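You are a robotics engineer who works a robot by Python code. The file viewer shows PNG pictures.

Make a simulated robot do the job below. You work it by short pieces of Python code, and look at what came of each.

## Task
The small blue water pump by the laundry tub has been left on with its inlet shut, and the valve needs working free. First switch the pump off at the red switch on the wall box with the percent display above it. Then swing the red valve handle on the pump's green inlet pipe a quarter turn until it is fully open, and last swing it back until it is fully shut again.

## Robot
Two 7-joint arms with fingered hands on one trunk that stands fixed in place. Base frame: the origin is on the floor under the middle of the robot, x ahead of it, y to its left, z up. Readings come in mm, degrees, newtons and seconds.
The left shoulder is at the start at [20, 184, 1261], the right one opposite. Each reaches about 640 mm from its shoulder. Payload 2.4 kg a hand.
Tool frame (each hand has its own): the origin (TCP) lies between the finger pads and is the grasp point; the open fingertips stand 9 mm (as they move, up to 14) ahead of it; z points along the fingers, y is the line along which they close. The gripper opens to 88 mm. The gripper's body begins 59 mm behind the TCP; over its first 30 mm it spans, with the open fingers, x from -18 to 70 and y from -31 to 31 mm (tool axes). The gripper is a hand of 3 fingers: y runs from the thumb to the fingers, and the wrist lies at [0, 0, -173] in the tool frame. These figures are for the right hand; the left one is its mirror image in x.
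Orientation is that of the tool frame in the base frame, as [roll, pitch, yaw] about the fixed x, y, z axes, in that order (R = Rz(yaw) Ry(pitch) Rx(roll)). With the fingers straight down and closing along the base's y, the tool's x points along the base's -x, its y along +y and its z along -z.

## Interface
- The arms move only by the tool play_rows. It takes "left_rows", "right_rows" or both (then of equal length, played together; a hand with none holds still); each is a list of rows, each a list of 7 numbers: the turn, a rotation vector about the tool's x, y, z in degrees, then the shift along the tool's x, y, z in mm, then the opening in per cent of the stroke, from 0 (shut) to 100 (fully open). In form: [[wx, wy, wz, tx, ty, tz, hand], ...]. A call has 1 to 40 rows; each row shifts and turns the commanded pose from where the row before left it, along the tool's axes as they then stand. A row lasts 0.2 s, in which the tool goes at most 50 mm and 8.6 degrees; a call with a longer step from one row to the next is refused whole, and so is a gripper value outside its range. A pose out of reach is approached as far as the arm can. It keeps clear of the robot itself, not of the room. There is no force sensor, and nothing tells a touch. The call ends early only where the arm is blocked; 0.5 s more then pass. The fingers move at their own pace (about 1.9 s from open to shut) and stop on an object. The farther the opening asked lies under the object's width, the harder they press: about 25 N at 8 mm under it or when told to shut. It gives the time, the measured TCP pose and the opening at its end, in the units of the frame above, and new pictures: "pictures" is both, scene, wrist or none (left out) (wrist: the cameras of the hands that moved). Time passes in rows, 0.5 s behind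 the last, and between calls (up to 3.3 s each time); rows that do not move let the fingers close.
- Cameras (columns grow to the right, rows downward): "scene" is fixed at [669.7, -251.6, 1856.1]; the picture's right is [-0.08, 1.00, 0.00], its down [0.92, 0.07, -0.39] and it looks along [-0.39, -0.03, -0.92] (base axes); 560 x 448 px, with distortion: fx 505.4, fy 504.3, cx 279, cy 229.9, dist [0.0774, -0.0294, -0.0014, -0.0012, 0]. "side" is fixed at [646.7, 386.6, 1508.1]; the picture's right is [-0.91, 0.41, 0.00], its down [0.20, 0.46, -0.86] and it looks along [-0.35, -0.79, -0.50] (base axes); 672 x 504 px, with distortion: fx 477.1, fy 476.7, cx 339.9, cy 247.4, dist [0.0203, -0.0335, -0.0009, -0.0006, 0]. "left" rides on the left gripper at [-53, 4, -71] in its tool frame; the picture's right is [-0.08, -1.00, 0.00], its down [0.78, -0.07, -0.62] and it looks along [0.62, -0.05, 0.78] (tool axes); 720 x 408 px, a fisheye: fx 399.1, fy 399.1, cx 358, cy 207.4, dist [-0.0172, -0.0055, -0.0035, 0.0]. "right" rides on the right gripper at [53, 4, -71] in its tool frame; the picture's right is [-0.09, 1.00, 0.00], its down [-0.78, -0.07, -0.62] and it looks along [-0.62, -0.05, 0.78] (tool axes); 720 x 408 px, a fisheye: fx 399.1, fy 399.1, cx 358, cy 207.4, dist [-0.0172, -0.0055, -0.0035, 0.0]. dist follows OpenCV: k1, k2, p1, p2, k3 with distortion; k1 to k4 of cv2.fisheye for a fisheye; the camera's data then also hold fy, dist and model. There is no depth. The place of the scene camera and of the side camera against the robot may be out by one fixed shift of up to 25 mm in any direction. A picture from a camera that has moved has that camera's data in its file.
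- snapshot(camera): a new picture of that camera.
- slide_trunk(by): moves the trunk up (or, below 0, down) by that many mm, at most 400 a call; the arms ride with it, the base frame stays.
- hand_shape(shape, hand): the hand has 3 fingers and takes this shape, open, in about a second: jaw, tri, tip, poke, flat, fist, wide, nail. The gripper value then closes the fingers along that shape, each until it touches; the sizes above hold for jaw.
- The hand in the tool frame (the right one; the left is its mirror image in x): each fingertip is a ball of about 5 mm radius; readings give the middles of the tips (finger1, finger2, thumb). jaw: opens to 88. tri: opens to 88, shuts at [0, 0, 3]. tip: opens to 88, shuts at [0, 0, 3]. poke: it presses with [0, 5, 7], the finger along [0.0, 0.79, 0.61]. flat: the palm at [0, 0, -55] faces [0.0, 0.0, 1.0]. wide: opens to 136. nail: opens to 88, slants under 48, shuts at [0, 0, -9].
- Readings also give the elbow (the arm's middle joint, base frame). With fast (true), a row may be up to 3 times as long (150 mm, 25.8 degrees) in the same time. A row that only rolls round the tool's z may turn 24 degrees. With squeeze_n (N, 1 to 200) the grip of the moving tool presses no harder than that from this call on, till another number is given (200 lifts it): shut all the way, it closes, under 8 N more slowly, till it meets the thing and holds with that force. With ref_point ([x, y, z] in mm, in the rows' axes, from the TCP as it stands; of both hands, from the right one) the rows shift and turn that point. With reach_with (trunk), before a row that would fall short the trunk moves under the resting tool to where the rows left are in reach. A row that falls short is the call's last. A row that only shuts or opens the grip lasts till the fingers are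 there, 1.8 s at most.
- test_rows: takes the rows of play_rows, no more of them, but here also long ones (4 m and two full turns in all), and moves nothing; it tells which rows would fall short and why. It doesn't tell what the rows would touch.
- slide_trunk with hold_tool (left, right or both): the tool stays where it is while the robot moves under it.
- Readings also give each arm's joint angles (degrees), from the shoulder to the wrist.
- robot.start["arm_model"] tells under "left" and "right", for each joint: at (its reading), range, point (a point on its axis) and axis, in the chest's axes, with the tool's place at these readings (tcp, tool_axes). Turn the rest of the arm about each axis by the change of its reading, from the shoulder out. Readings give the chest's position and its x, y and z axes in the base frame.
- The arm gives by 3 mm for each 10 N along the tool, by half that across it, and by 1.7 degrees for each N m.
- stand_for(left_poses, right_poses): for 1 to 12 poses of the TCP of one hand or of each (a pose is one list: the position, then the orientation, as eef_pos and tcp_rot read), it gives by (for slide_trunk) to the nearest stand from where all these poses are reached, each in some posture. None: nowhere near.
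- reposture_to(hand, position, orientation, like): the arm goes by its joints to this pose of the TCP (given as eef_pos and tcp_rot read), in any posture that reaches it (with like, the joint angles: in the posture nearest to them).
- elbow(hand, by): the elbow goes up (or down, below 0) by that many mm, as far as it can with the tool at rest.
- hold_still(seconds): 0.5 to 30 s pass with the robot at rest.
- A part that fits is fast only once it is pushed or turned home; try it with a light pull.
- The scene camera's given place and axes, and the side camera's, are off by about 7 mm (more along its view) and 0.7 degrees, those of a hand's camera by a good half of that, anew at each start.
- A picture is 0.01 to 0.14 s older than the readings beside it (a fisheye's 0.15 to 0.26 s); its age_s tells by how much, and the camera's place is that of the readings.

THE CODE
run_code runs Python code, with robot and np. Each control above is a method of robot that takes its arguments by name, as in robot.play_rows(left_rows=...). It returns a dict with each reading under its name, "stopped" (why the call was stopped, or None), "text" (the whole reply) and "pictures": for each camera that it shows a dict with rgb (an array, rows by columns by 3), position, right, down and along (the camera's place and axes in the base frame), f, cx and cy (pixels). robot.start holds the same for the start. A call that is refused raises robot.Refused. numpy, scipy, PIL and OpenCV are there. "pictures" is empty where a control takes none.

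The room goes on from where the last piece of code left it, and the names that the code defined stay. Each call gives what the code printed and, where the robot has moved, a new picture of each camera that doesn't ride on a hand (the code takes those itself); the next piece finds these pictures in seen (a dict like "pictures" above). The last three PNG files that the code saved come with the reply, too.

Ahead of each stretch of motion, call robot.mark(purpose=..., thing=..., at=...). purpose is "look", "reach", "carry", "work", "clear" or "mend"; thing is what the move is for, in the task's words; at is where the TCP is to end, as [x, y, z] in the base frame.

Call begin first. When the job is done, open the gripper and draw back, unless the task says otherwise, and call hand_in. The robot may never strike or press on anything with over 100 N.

Request:
begin()

```text
The code runs in /workdir/runs/start0.
t: 0.0
left_eef_pos: [326.2, -11.5, 1358.1]
left_tcp_rot: [-180.0, -0.1, -179.9]
left_finger_gap: 88.1
left_shape: jaw
left_fingertips: [[-7.7, 49.3, 3.2], [7.8, 48.2, 3.1], [0.0, -50.5, 3.1]]
left_joint angles: [134.6, -7.9, 81.1, 37.6, 130.4, 115.2, -38.8]
left_elbow: [190.2, 123.5, 1419.7]
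right_eef_pos: [213.3, -304.6, 1327.2]
right_tcp_rot: [180.0, 0.1, -179.9]
right_finger_gap: 88.0
right_shape: jaw
right_fingertips: [[7.8, 48.8, 4.0], [-8.1, 49.0, 4.1], [0.8, -50.3, 3.0]]
right_joint angles: [160.9, -23.1, -65.0, 101.9, -153.1, 90.8, 26.3]
right_elbow: [103.6, -112.3, 1471.7]
trunk travel left (down, up): [-474.0, 356.0]
chest position: [0.6, -0.9, 1260.5]
chest axes: [[1.0, -0.0002, -0.0002], [0.0002, 1.0, 0.0001], [0.0002, -0.0001, 1.0]]
at 0 s; pictures: scene, side
```

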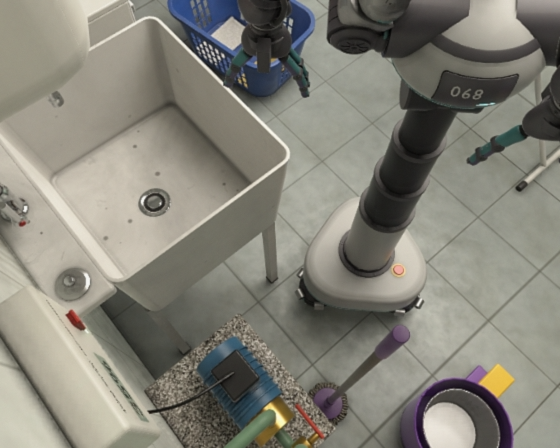

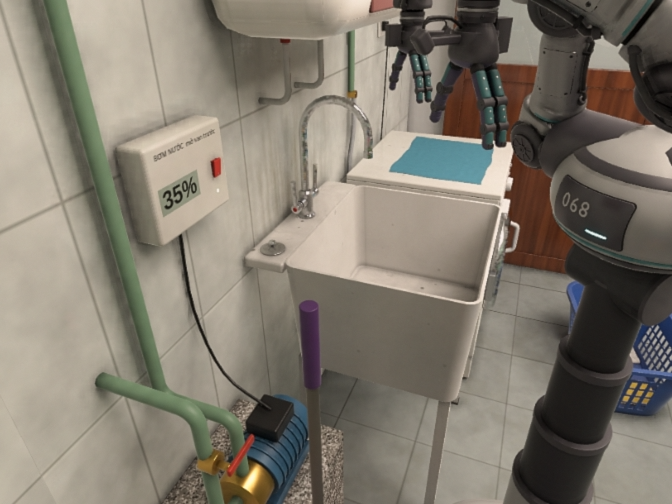

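```python
import numpy as np, cv2, json
from PIL import Image
st=robot.start
for k,v in st.items():
    if k!='pictures': print(k, v if k!='text' else '')
for k,v in st['pictures'].items():
    print(k,{a:b for a,b in v.items() if a!='rgb'})
P={}
for c in ['scene','side','left','right']:
    r=robot.snapshot(camera=c)
    P[c]=r['pictures'][c]
    print(c,{a:b for a,b in P[c].items() if a!='rgb'})
def save(img,name,s=1):
    im=Image.fromarray(np.asarray(img).astype(np.uint8))
    if s!=1: im=im.resize((int(im.width*s),int(im.height*s)),Image.LANCZOS)
    im.save(name)
save(P['scene']['rgb'],'scene0.png',2.5)
save(P['side']['rgb'],'side0.png',2.2)
save(np.vstack([P['left']['rgb'],P['right']['rgb']]),'wr0.png',1.5)
```

```text
stopped None
text 
t 0.0
left_eef_pos [326.2, -11.5, 1358.1]
left_tcp_rot [-180.0, -0.1, -179.9]
left_finger_gap 88.1
left_shape jaw
left_fingertips [[-7.7, 49.3, 3.2], [7.8, 48.2, 3.1], [0.0, -50.5, 3.1]]
left_joint angles [134.6, -7.9, 81.1, 37.6, 130.4, 115.2, -38.8]
left_elbow [190.2, 123.5, 1419.7]
right_eef_pos [213.3, -304.6, 1327.2]
right_tcp_rot [180.0, 0.1, -179.9]
right_finger_gap 88.0
right_shape jaw
right_fingertips [[7.8, 48.8, 4.0], [-8.1, 49.0, 4.1], [0.8, -50.3, 3.0]]
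right_joint angles [160.9, -23.1, -65.0, 101.9, -153.1, 90.8, 26.3]
right_elbow [103.6, -112.3, 1471.7]
trunk travel left (down, up) [-474.0, 356.0]
chest position [0.6, -0.9, 1260.5]
chest axes [[1.0, -0.0002, -0.0002], [0.0002, 1.0, 0.0001], [0.0002, -0.0001, 1.0]]
arm_model {'left': {'at': [134.58, -7.87, 81.11, 37.64, 130.41, 115.16, -38.75], 'range': [[-66.0, 170.0], [-23.0, 147.0], [-147.0, 147.0], [2.0, 144.0], [-164.0, 164.0], [-115.0, 115.0], [-172.0, 172.0]], 'point': [[19.7, 123.3, 0.2], [19.7, 184.4, 0.2], [70.3, 174.6, 50.1], [188.8, 126.0, 161.2], [239.8, 94.2, 206.7], [324.8, -11.8, 270.6], [324.8, -11.8, 215.6]], 'axis': [[0.0, -1.0, 0.0001], [-0.7021, 0.0, 0.7121], [-0.7054, 0.1369, -0.6955], [0.7087, 0.153, -0.6887], [-0.566, 0.706, -0.4256], [0.7801, 0.6257, 0.0004], [-0.0006, 0.0001, 1.0]], 'slides': [False, False, False, False, False, False, False], 'tcp': [324.9, -11.8, 97.5], 'tool_axes': [[-1.0, 0.0004, -0.0006], [0.0004, 1.0, -0.0001], [0.0006, -0.0001, -1.0]]}, 'right': {'at': [160.93, -23.1, -64.97, 101.95, -153.06, 90.77, 26.29], 'range': [[-66.0, 170.0], [-23.0, 147.0], [-147.0, 147.0], [2.0, 144.0], [-164.0, 164.0], [-115.0, 115.0], [-172.0, 172.0]], 'point': [[19.7, -123.1, 0.2], [19.7, -184.2, 0.2], [41.3, -156.1, 62.6], [105.1, -112.2, 213.4], [146.9, -170.0, 237.7], [213.3, -304.6, 239.7], [213.3, -304.6, 184.7]], 'axis': [[0.0, -1.0, 0.0001], [0.9452, 0.0, -0.3266], [0.3004, 0.3924, 0.8694], [0.8022, 0.3892, -0.4528], [0.4427, -0.8966, 0.0136], [0.8967, 0.4427, 0.0001], [0.0002, 0.0, -1.0]], 'slides': [False, False, False, False, False, False, False], 'tcp': [213.4, -304.6, 66.7], 'tool_axes': [[-1.0, 0.0002, -0.0002], [0.0002, 1.0, 0.0], [0.0002, 0.0, -1.0]]}}
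scene {'position': array([ 669.7, -251.6, 1856.1]), 'right': array([-0.0766,  0.9971,  0.    ]), 'down': array([ 0.9164,  0.0704, -0.3941]), 'along': array([-0.393 , -0.0302, -0.9191]), 'f': 505.4, 'cx': 279.0, 'cy': 229.9, 'fy': 504.3, 'dist': array([ 0.0774, -0.0294, -0.0014, -0.0012,  0.    ]), 'model': 'radial', 'age_s': 0.071}
right {'position': array([ 160. , -300.4, 1398.8]), 'right': array([ 0.0847,  0.9964, -0.0017]), 'down': array([ 0.7807, -0.0653,  0.6214]), 'along': array([ 0.6191, -0.0539, -0.7835]), 'f': 399.1, 'cx': 358.0, 'cy': 207.4, 'fy': 399.1, 'dist': array([-0.0172, -0.0055, -0.0035,  0.    ]), 'model': 'fisheye', 'age_s': 0.203}
left {'position': array([ 378. ,   -8. , 1429.1]), 'right': array([ 8.390e-02, -9.965e-01,  5.000e-04]), 'down': array([-0.7809, -0.0655,  0.6212]), 'along': array([-0.619 , -0.0525, -0.7836]), 'f': 399.1, 'cx': 358.0, 'cy': 207.4, 'fy': 399.1, 'dist': array([-0.0172, -0.0055, -0.0035,  0.    ]), 'model': 'fisheye', 'age_s': 0.153}
side {'position': array([ 646.7,  386.6, 1508.1]), 'right': array([-0.9138,  0.4061,  0.    ]), 'down': array([ 0.2047,  0.4607, -0.8636]), 'along': array([-0.3507, -0.7892, -0.5042]), 'f': 477.1, 'cx': 339.9, 'cy': 247.4, 'fy': 476.7, 'dist': array([ 0.0203, -0.0335, -0.0009, -0.0006,  0.    ]), 'model': 'radial', 'age_s': 0.036}
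scene {'position': array([ 669.7, -251.6, 1856.1]), 'right': array([-0.0766,  0.9971,  0.    ]), 'down': array([ 0.9164,  0.0704, -0.3941]), 'along': array([-0.393 , -0.0302, -0.9191]), 'f': 505.4, 'cx': 279.0, 'cy': 229.9, 'fy': 504.3, 'dist': array([ 0.0774, -0.0294, -0.0014, -0.0012,  0.    ]), 'model': 'radial', 'age_s': 0.071}
side {'position': array([ 646.7,  386.6, 1508.1]), 'right': array([-0.9138,  0.4061,  0.    ]), 'down': array([ 0.2047,  0.4607, -0.8636]), 'along': array([-0.3507, -0.7892, -0.5042]), 'f': 477.1, 'cx': 339.9, 'cy': 247.4, 'fy': 476.7, 'dist': array([ 0.0203, -0.0335, -0.0009, -0.0006,  0.    ]), 'model': 'radial', 'age_s': 0.036}
left {'position': array([ 378. ,   -8. , 1429.1]), 'right': array([ 8.390e-02, -9.965e-01,  5.000e-04]), 'down': array([-0.7809, -0.0655,  0.6212]), 'along': array([-0.619 , -0.0525, -0.7836]), 'f': 399.1, 'cx': 358.0, 'cy': 207.4, 'fy': 399.1, 'dist': array([-0.0172, -0.0055, -0.0035,  0.    ]), 'model': 'fisheye', 'age_s': 0.153}
right {'position': array([ 160. , -300.4, 1398.8]), 'right': array([ 0.0847,  0.9964, -0.0017]), 'down': array([ 0.7807, -0.0653,  0.6214]), 'along': array([ 0.6191, -0.0539, -0.7835]), 'f': 399.1, 'cx': 358.0, 'cy': 207.4, 'fy': 399.1, 'dist': array([-0.0172, -0.0055, -0.0035,  0.    ]), 'model': 'fisheye', 'age_s': 0.203}
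at 0 s; pictures: scene0.png, side0.png, wr0.png
```

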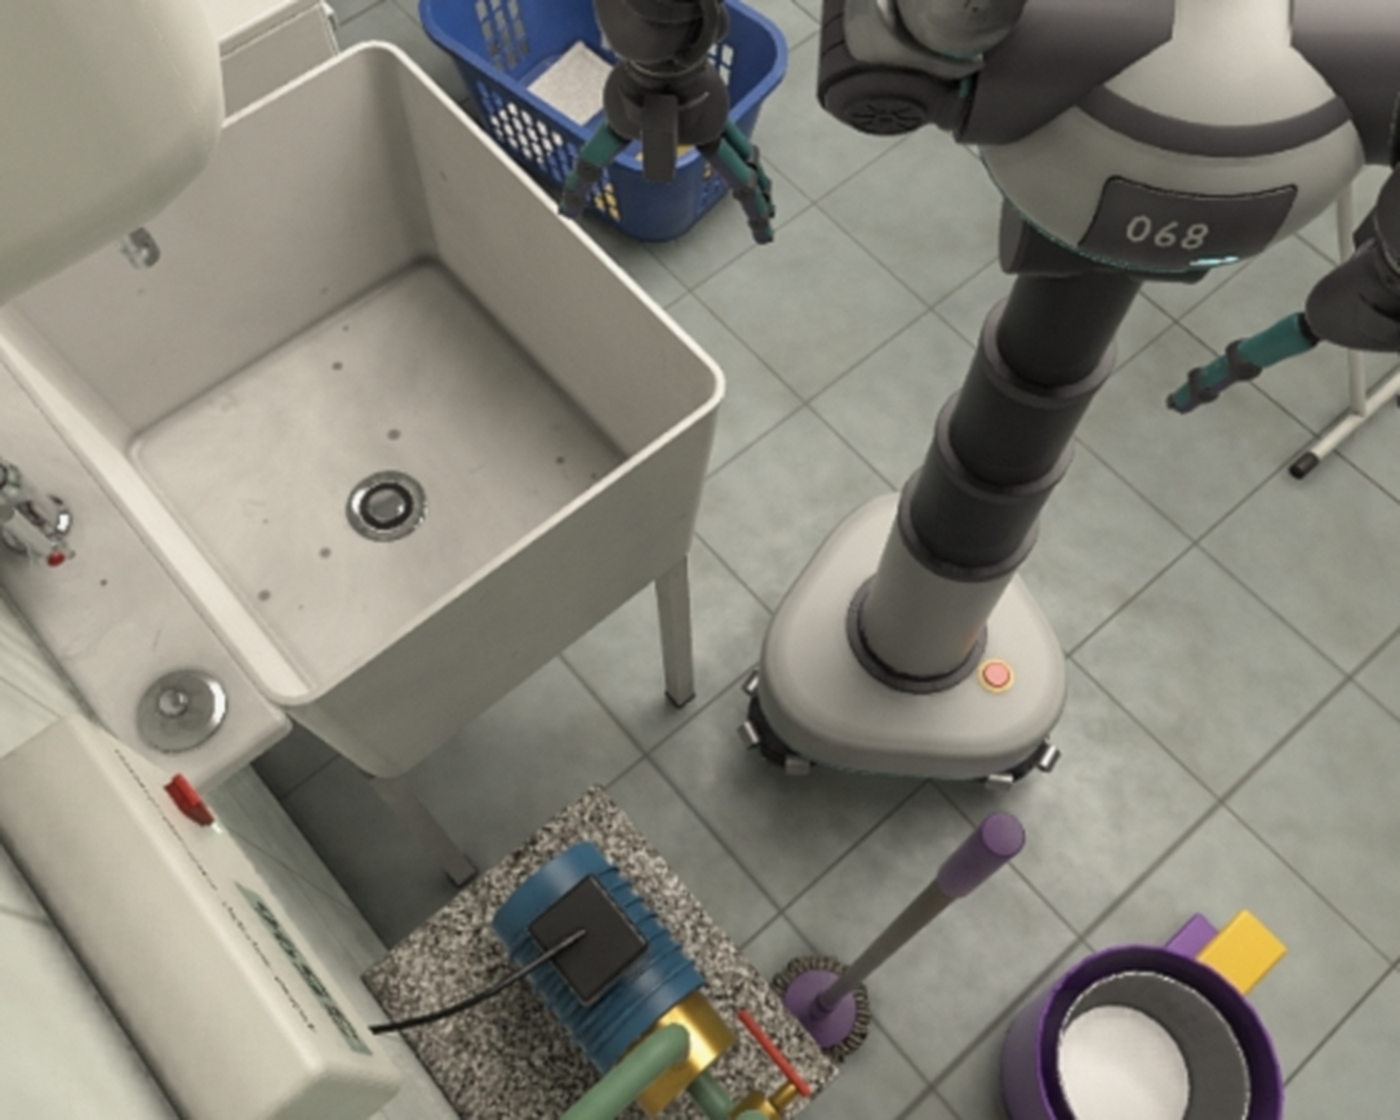

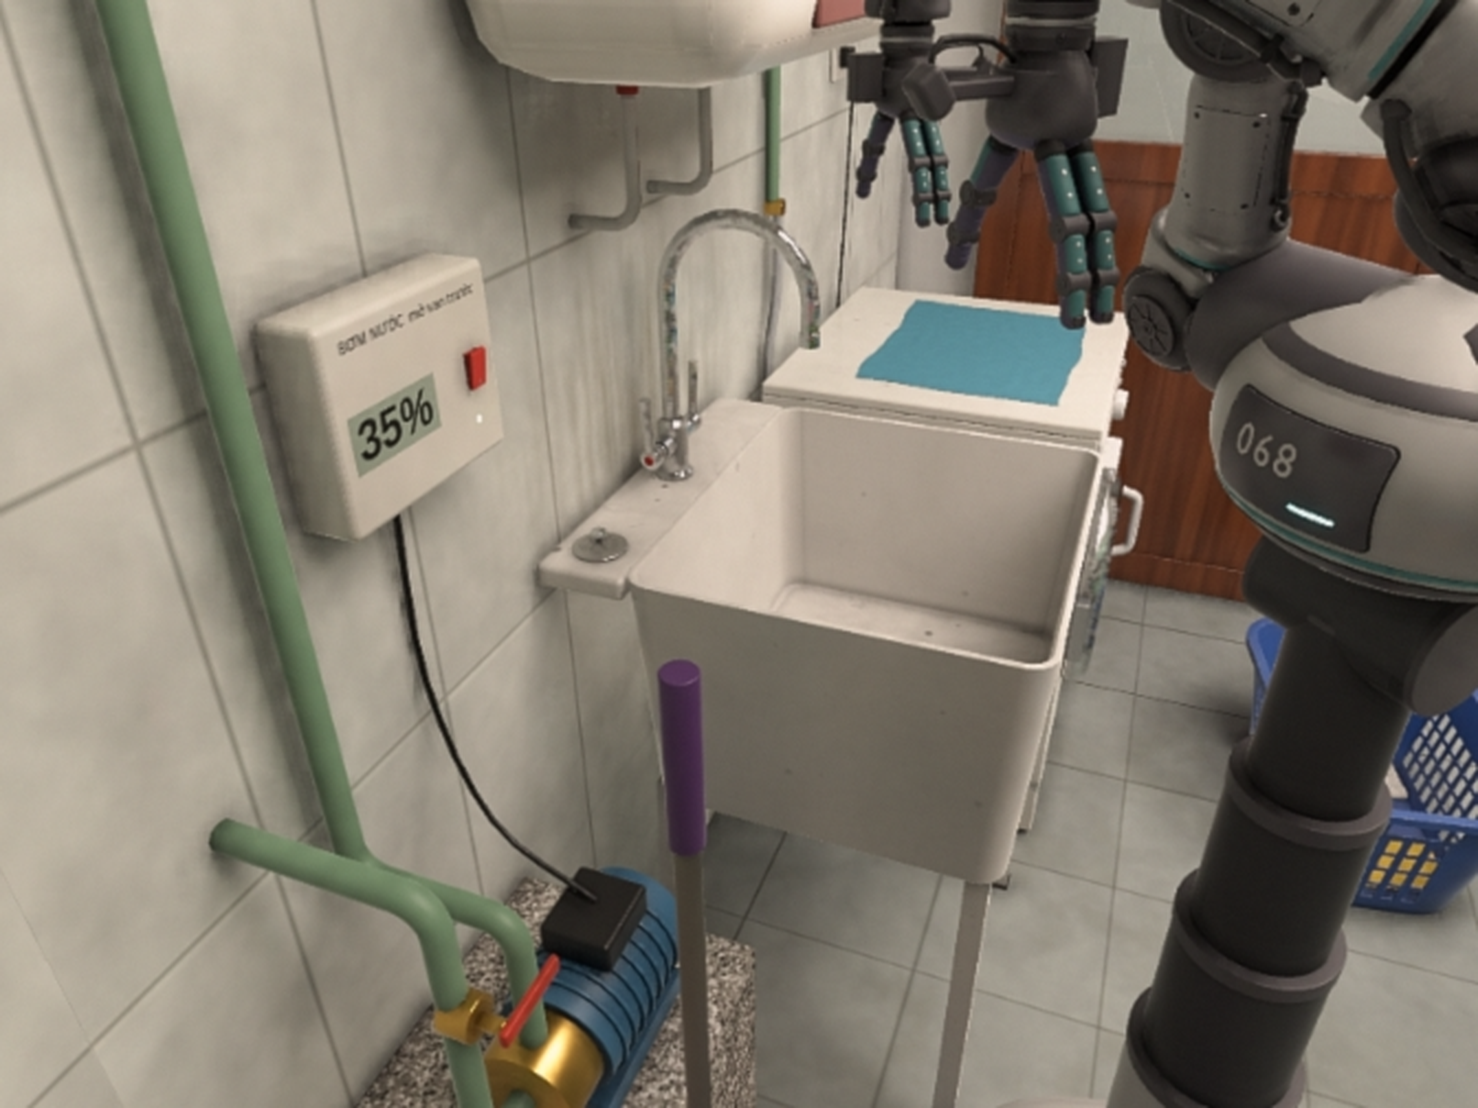

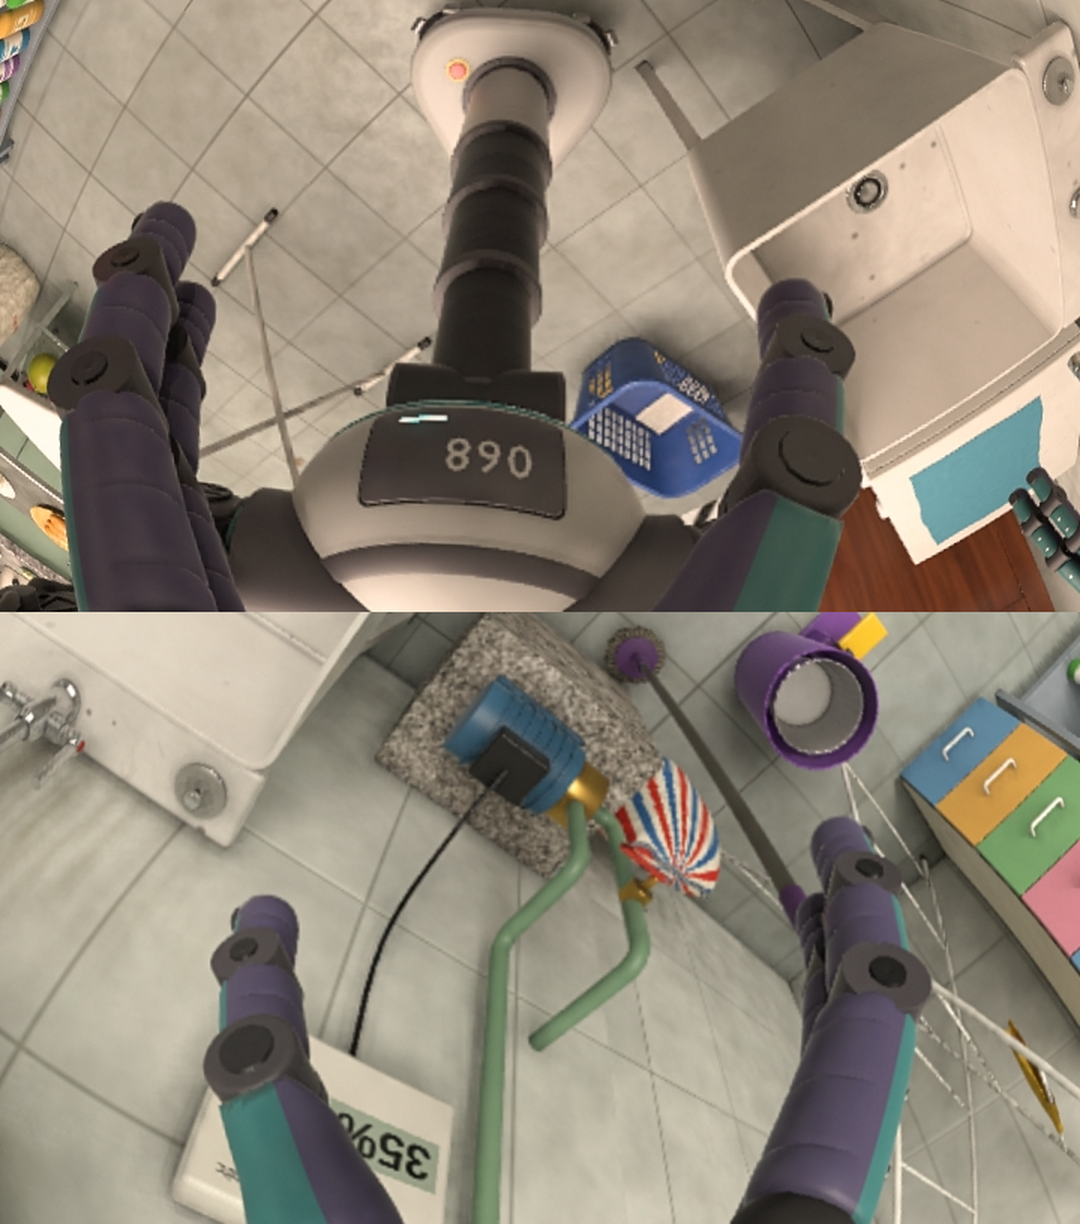

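```python
from scipy.spatial.transform import Rotation as Rot
from scipy.optimize import least_squares
from PIL import ImageDraw
def camR(c): 
    R=np.array([c['right'],c['down'],c['along']],float)
    U,S,Vt=np.linalg.svd(R); return U@Vt
def Kof(c): return np.array([[c['f'],0,c['cx']],[0,c['fy'],c['cy']],[0,0,1]],float)
def ray(c,uv):
    p=np.array(uv,float).reshape(1,1,2)
    if c['model']=='fisheye':
        x=(uv[0]-c['cx'])/c['f']; y=(uv[1]-c['cy'])/c['fy']
        td=np.hypot(x,y); k=c['dist']; th=td
        for i in range(20):
            th=td/(1+k[0]*th**2+k[1]*th**4+k[2]*th**6+k[3]*th**8)
        d=np.array([np.sin(th)*x/max(td,1e-9),np.sin(th)*y/max(td,1e-9),np.cos(th)])
    else:
        n=cv2.undistortPoints(p,Kof(c),np.array(c['dist'],float)).ravel()
        d=np.array([n[0],n[1],1.]); d/=np.linalg.norm(d)
    return np.array(c['position'],float), camR(c).T@d
def proj(c,X):
    X=np.atleast_2d(np.array(X,float))
    Xc=(X-np.array(c['position']))@camR(c).T
    if c['model']=='fisheye':
        r=np.hypot(Xc[:,0],Xc[:,1]); th=np.arctan2(r,Xc[:,2]); k=c['dist']
        td=th*(1+k[0]*th**2+k[1]*th**4+k[2]*th**6+k[3]*th**8)
        uv=np.stack([c['f']*td*Xc[:,0]/np.maximum(r,1e-9)+c['cx'],c['fy']*td*Xc[:,1]/np.maximum(r,1e-9)+c['cy']],1)
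    else:
        uv=cv2.projectPoints(Xc.reshape(-1,1,3),np.zeros(3),np.zeros(3),Kof(c),np.array(c['dist'],float))[0].reshape(-1,2)
    return uv if len(uv)>1 else uv[0]
def tri(obs):
    A=np.zeros((3,3));b=np.zeros(3);rs=[]
    for c,uv in obs:
        o,d=ray(c,uv);M=np.eye(3)-np.outer(d,d);A+=M;b+=M@o;rs.append((o,M))
    X=np.linalg.solve(A,b)
    return X.round(1),[round(float(np.linalg.norm(M@(X-o))),1) for o,M in rs]
def crop(c,box,s=8,step=10,pts=None):
    img=c['rgb'] if isinstance(c,dict) else c
    x0,y0,x1,y1=box
    im=Image.fromarray(img).crop((x0,y0,x1,y1)).resize(((x1-x0)*s,(y1-y0)*s),Image.BICUBIC)
    d=ImageDraw.Draw(im)
    for x in range((x0+step-1)//step*step,x1,step):
        X=(x-x0+.5)*s; d.line([X,0,X,8],fill='yellow'); d.text((X+2,8),str(x),fill='yellow')
    for y in range((y0+step-1)//step*step,y1,step):
        Y=(y-y0+.5)*s; d.line([0,Y,8,Y],fill='yellow'); d.text((10,Y-4),str(y),fill='yellow')
    if pts is not None:
        for p in np.atleast_2d(pts):
            X=(p[0]-x0+.5)*s;Y=(p[1]-y0+.5)*s
            d.ellipse([X-2,Y-2,X+2,Y+2],outline='cyan')
    return im
def hcat(ims):
    W=sum(i.width for i in ims);H=max(i.height for i in ims);o=Image.new('RGB',(W,H));x=0
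    for i in ims:o.paste(i,(x,0));x+=i.width
    return o
hcat([crop(P['side'],(190,140,240,210),12),crop(P['scene'],(50,290,100,350),14)]).save('a.png')
hcat([crop(P['side'],(185,410,285,504),8),crop(P['scene'],(250,380,350,448),8)]).save('b.png')
crop(P['right'],(350,90,500,230),8).save('c.png')
```

```text
at 0 s; pictures: a.png, b.png, c.png
```

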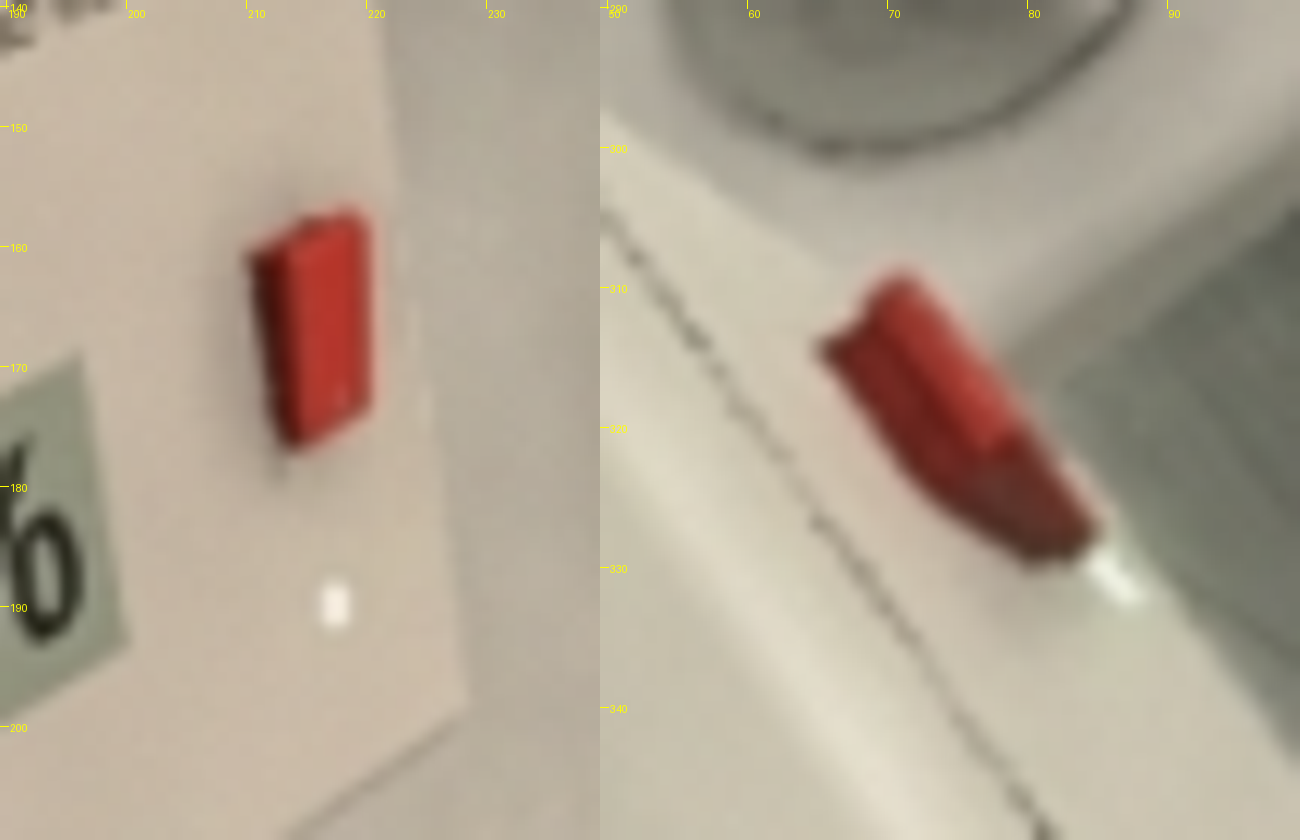

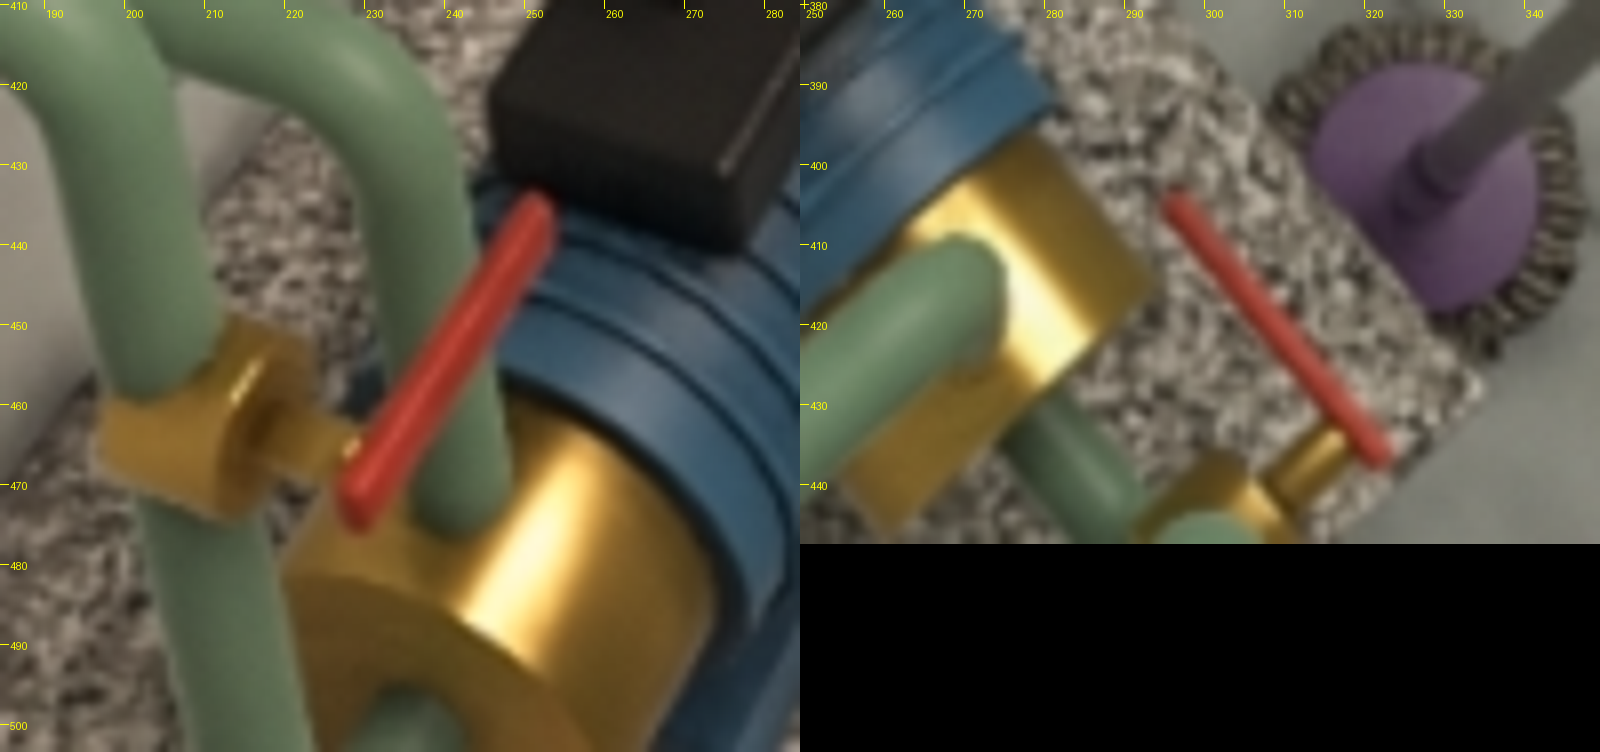

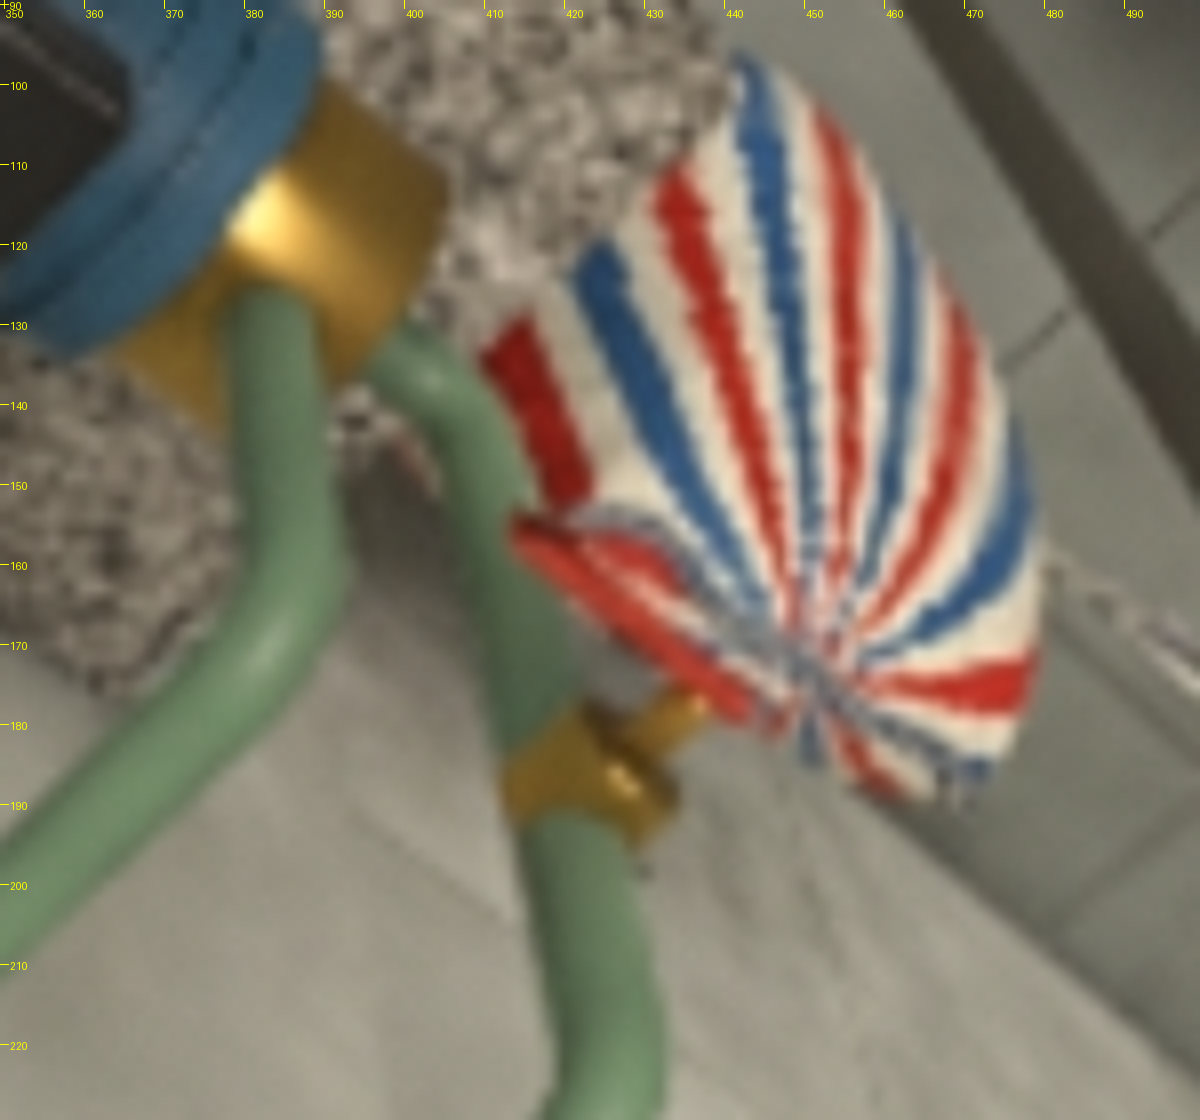

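```python
sc,sd,rc,lc=P['scene'],P['side'],P['right'],P['left']
print('handle tip',tri([(sc,(296,404.5)),(sd,(252,436))]), tri([(sc,(296,404.5)),(sd,(252,436)),(rc,(414,155.5))]))
print('handle root',tri([(sc,(322,436.5)),(sd,(229,472.5))]))
print('led',tri([(sc,(86,331)),(sd,(217.3,190))]))
print('sw top far',tri([(sc,(71,309)),(sd,(220,157.5))]))
print('sw top near',tri([(sc,(79,320)),(sd,(213.5,161))]))
print('sw bot near',tri([(sc,(84,329)),(sd,(214.5,177))]))
print('mop top',tri([(sc,(401,334)),(sd,(309,306))]))
print('plug',tri([(sc,(69.5,280)),(sd,(272.5,243)),(rc,(132.5,124))]))
def Rof(r): return Rot.from_euler('xyz',r,degrees=True).as_matrix()
def tips(rd,h):
    return np.array(rd[h+'_eef_pos'])+np.array(rd[h+'_fingertips'])@Rof(rd[h+'_tcp_rot']).T
T=np.vstack([tips(st,'left'),tips(st,'right')])
print(T)
print(proj(sc,T));print(proj(sd,T))
hcat([crop(sd,(380,60,520,160),8,pts=proj(sd,T))]).save('a.png')
hcat([crop(sc,(215,50,325,110),8,pts=proj(sc,T)),crop(sc,(455,130,515,180),8,pts=proj(sc,T))]).save('b.png')
crop(sd,(100,100,250,260),7).save('c.png')
```

```text
handle tip (array([ 570.6, -222.1,  753.3]), [14.9, 14.9]) (array([ 567.4, -226.2,  740.9]), [17.4, 13.7, 5.1])
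handle root (array([ 626.3, -166.8,  751.3]), [14.9, 14.9])
led (array([ 521.2, -542.7, 1114.4]), [12.6, 12.6])
sw top far (array([ 506.2, -543. , 1181.4]), [11.9, 11.9])
sw top near (array([ 521.1, -529. , 1181.3]), [11.1, 11.1])
sw bot near (array([ 524.4, -533.4, 1146.7]), [12.6, 12.6])
mop top (array([ 493.8,  -86. , 1126.3]), [12.8, 12.8])
plug (array([ 375.4, -692.8,  872.7]), [15.1, 13.7, 4.4])
[[ 333.80834681   37.81335417 1354.88656585]
 [ 318.31048842   36.6863036  1355.01361828]
 [ 326.28272857  -61.99993253 1355.00000472]
 [ 205.42183304 -255.81367568 1323.18639253]
 [ 221.32161007 -255.585925   1323.1141434 ]
 [ 212.59302843 -354.90131051 1324.19860831]]
[[556.43034735 150.45064611]
 [553.70608222 138.73751211]
 [465.57528541 139.95204534]
 [302.7150037   66.63581543]
 [302.16414919  76.42426398]
 [227.28045639  65.67433759]]
[[489.10827285 151.80748027]
 [501.12272111 149.18248611]
 [437.1655771  124.27872407]
 [430.04562854 103.91675346]
 [421.5153634  105.01873206]
 [394.92978052  90.96138049]]
at 0 s; pictures: a.png, b.png, c.png
```

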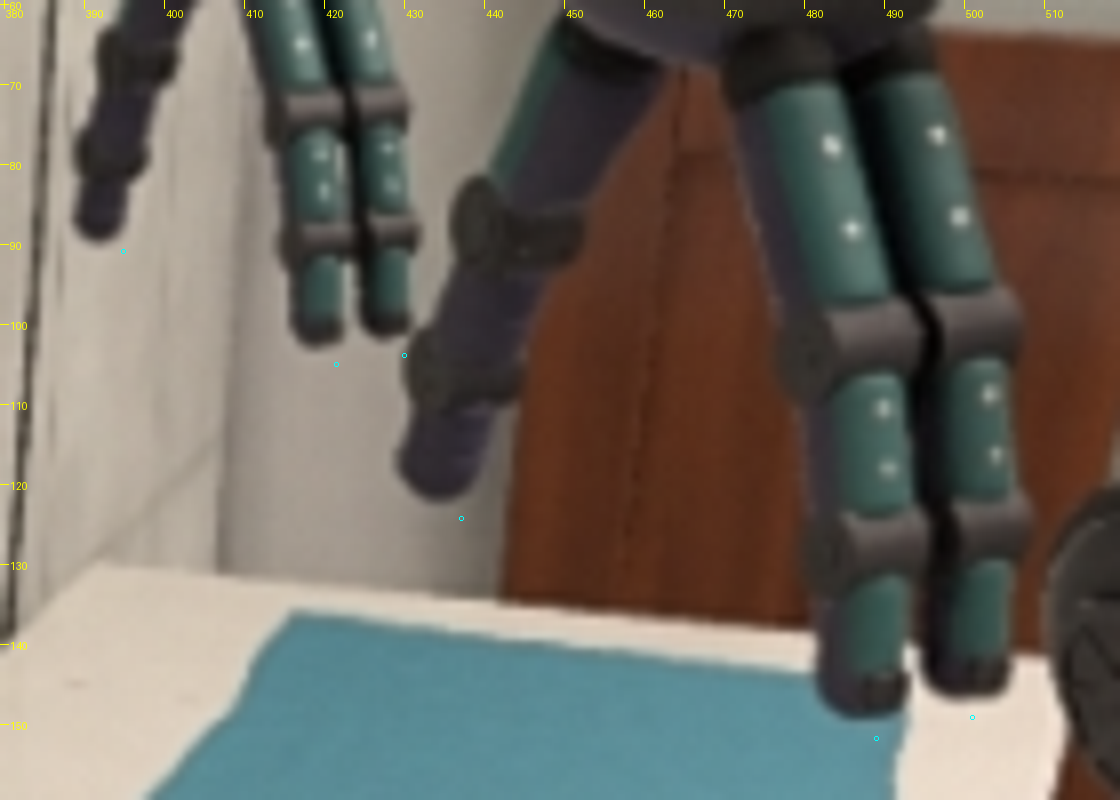

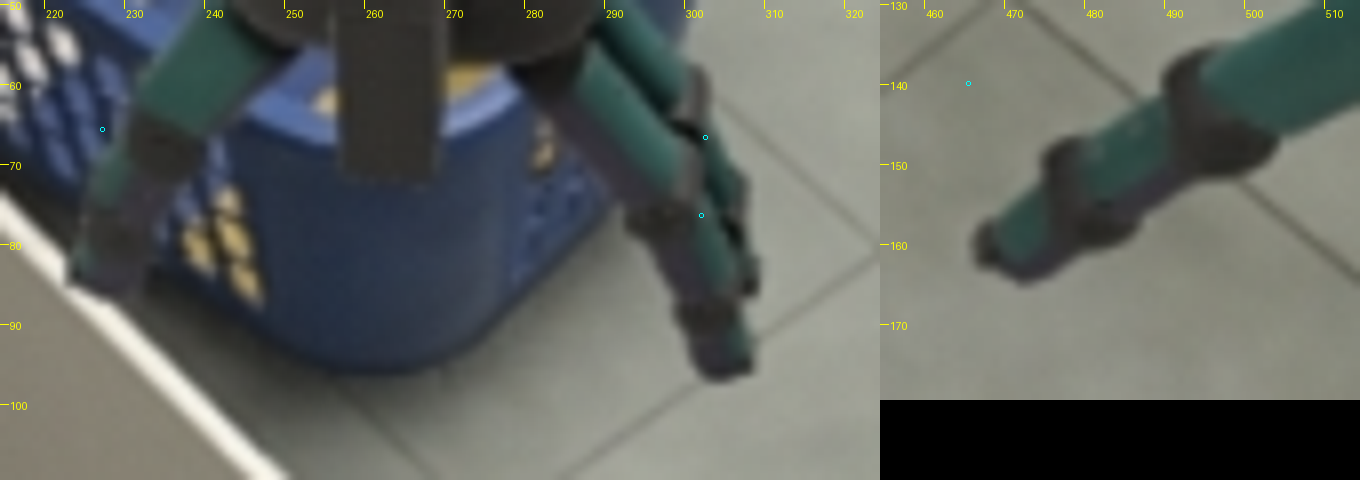

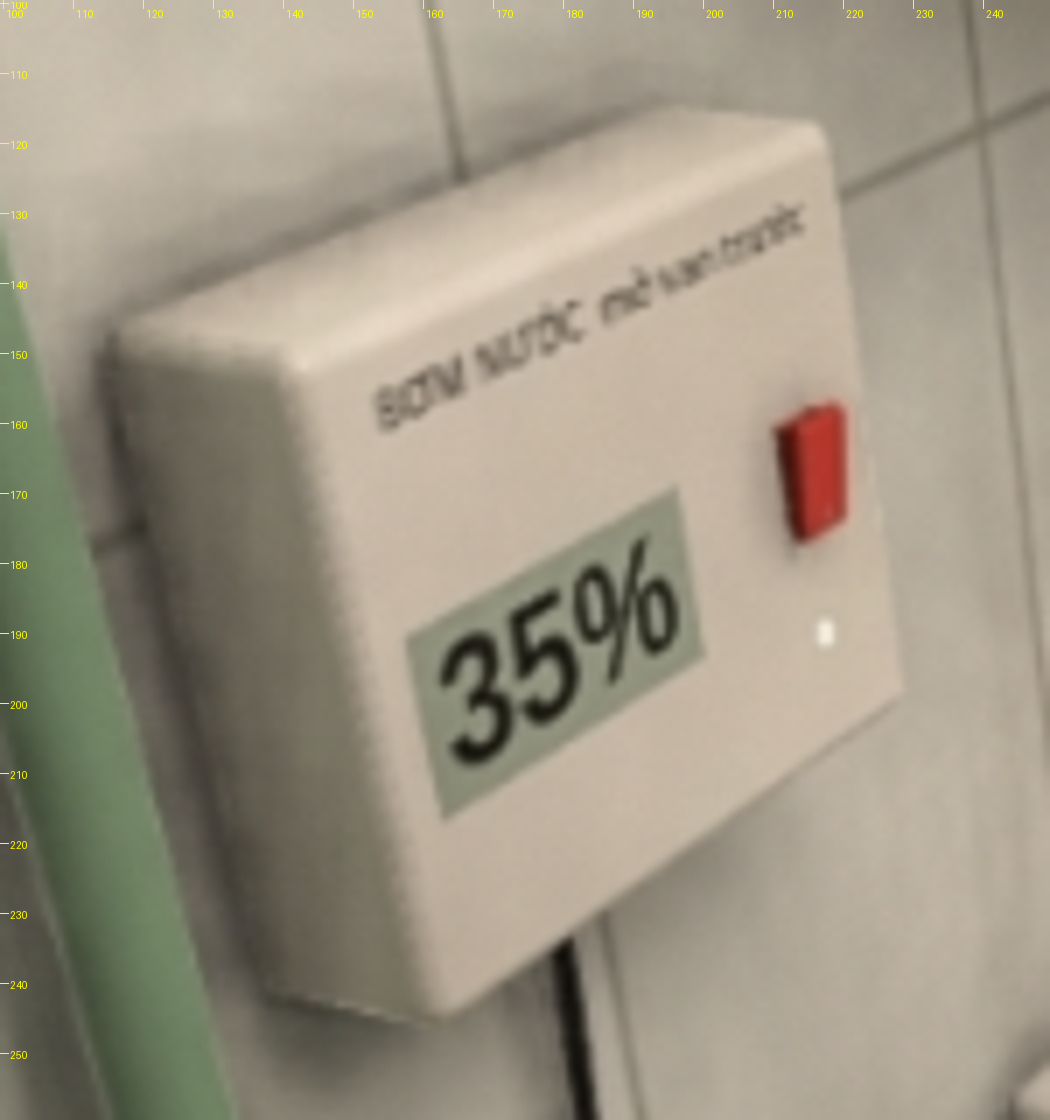

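```python
crop(sc,(0,150,280,448),5,20).save('a.png')
crop(rc,(0,0,400,408),4,20).save('b.png')
crop(sd,(80,170,380,504),4,20).save('c.png')
```

```text
at 0 s; pictures: a.png, b.png, c.png
```

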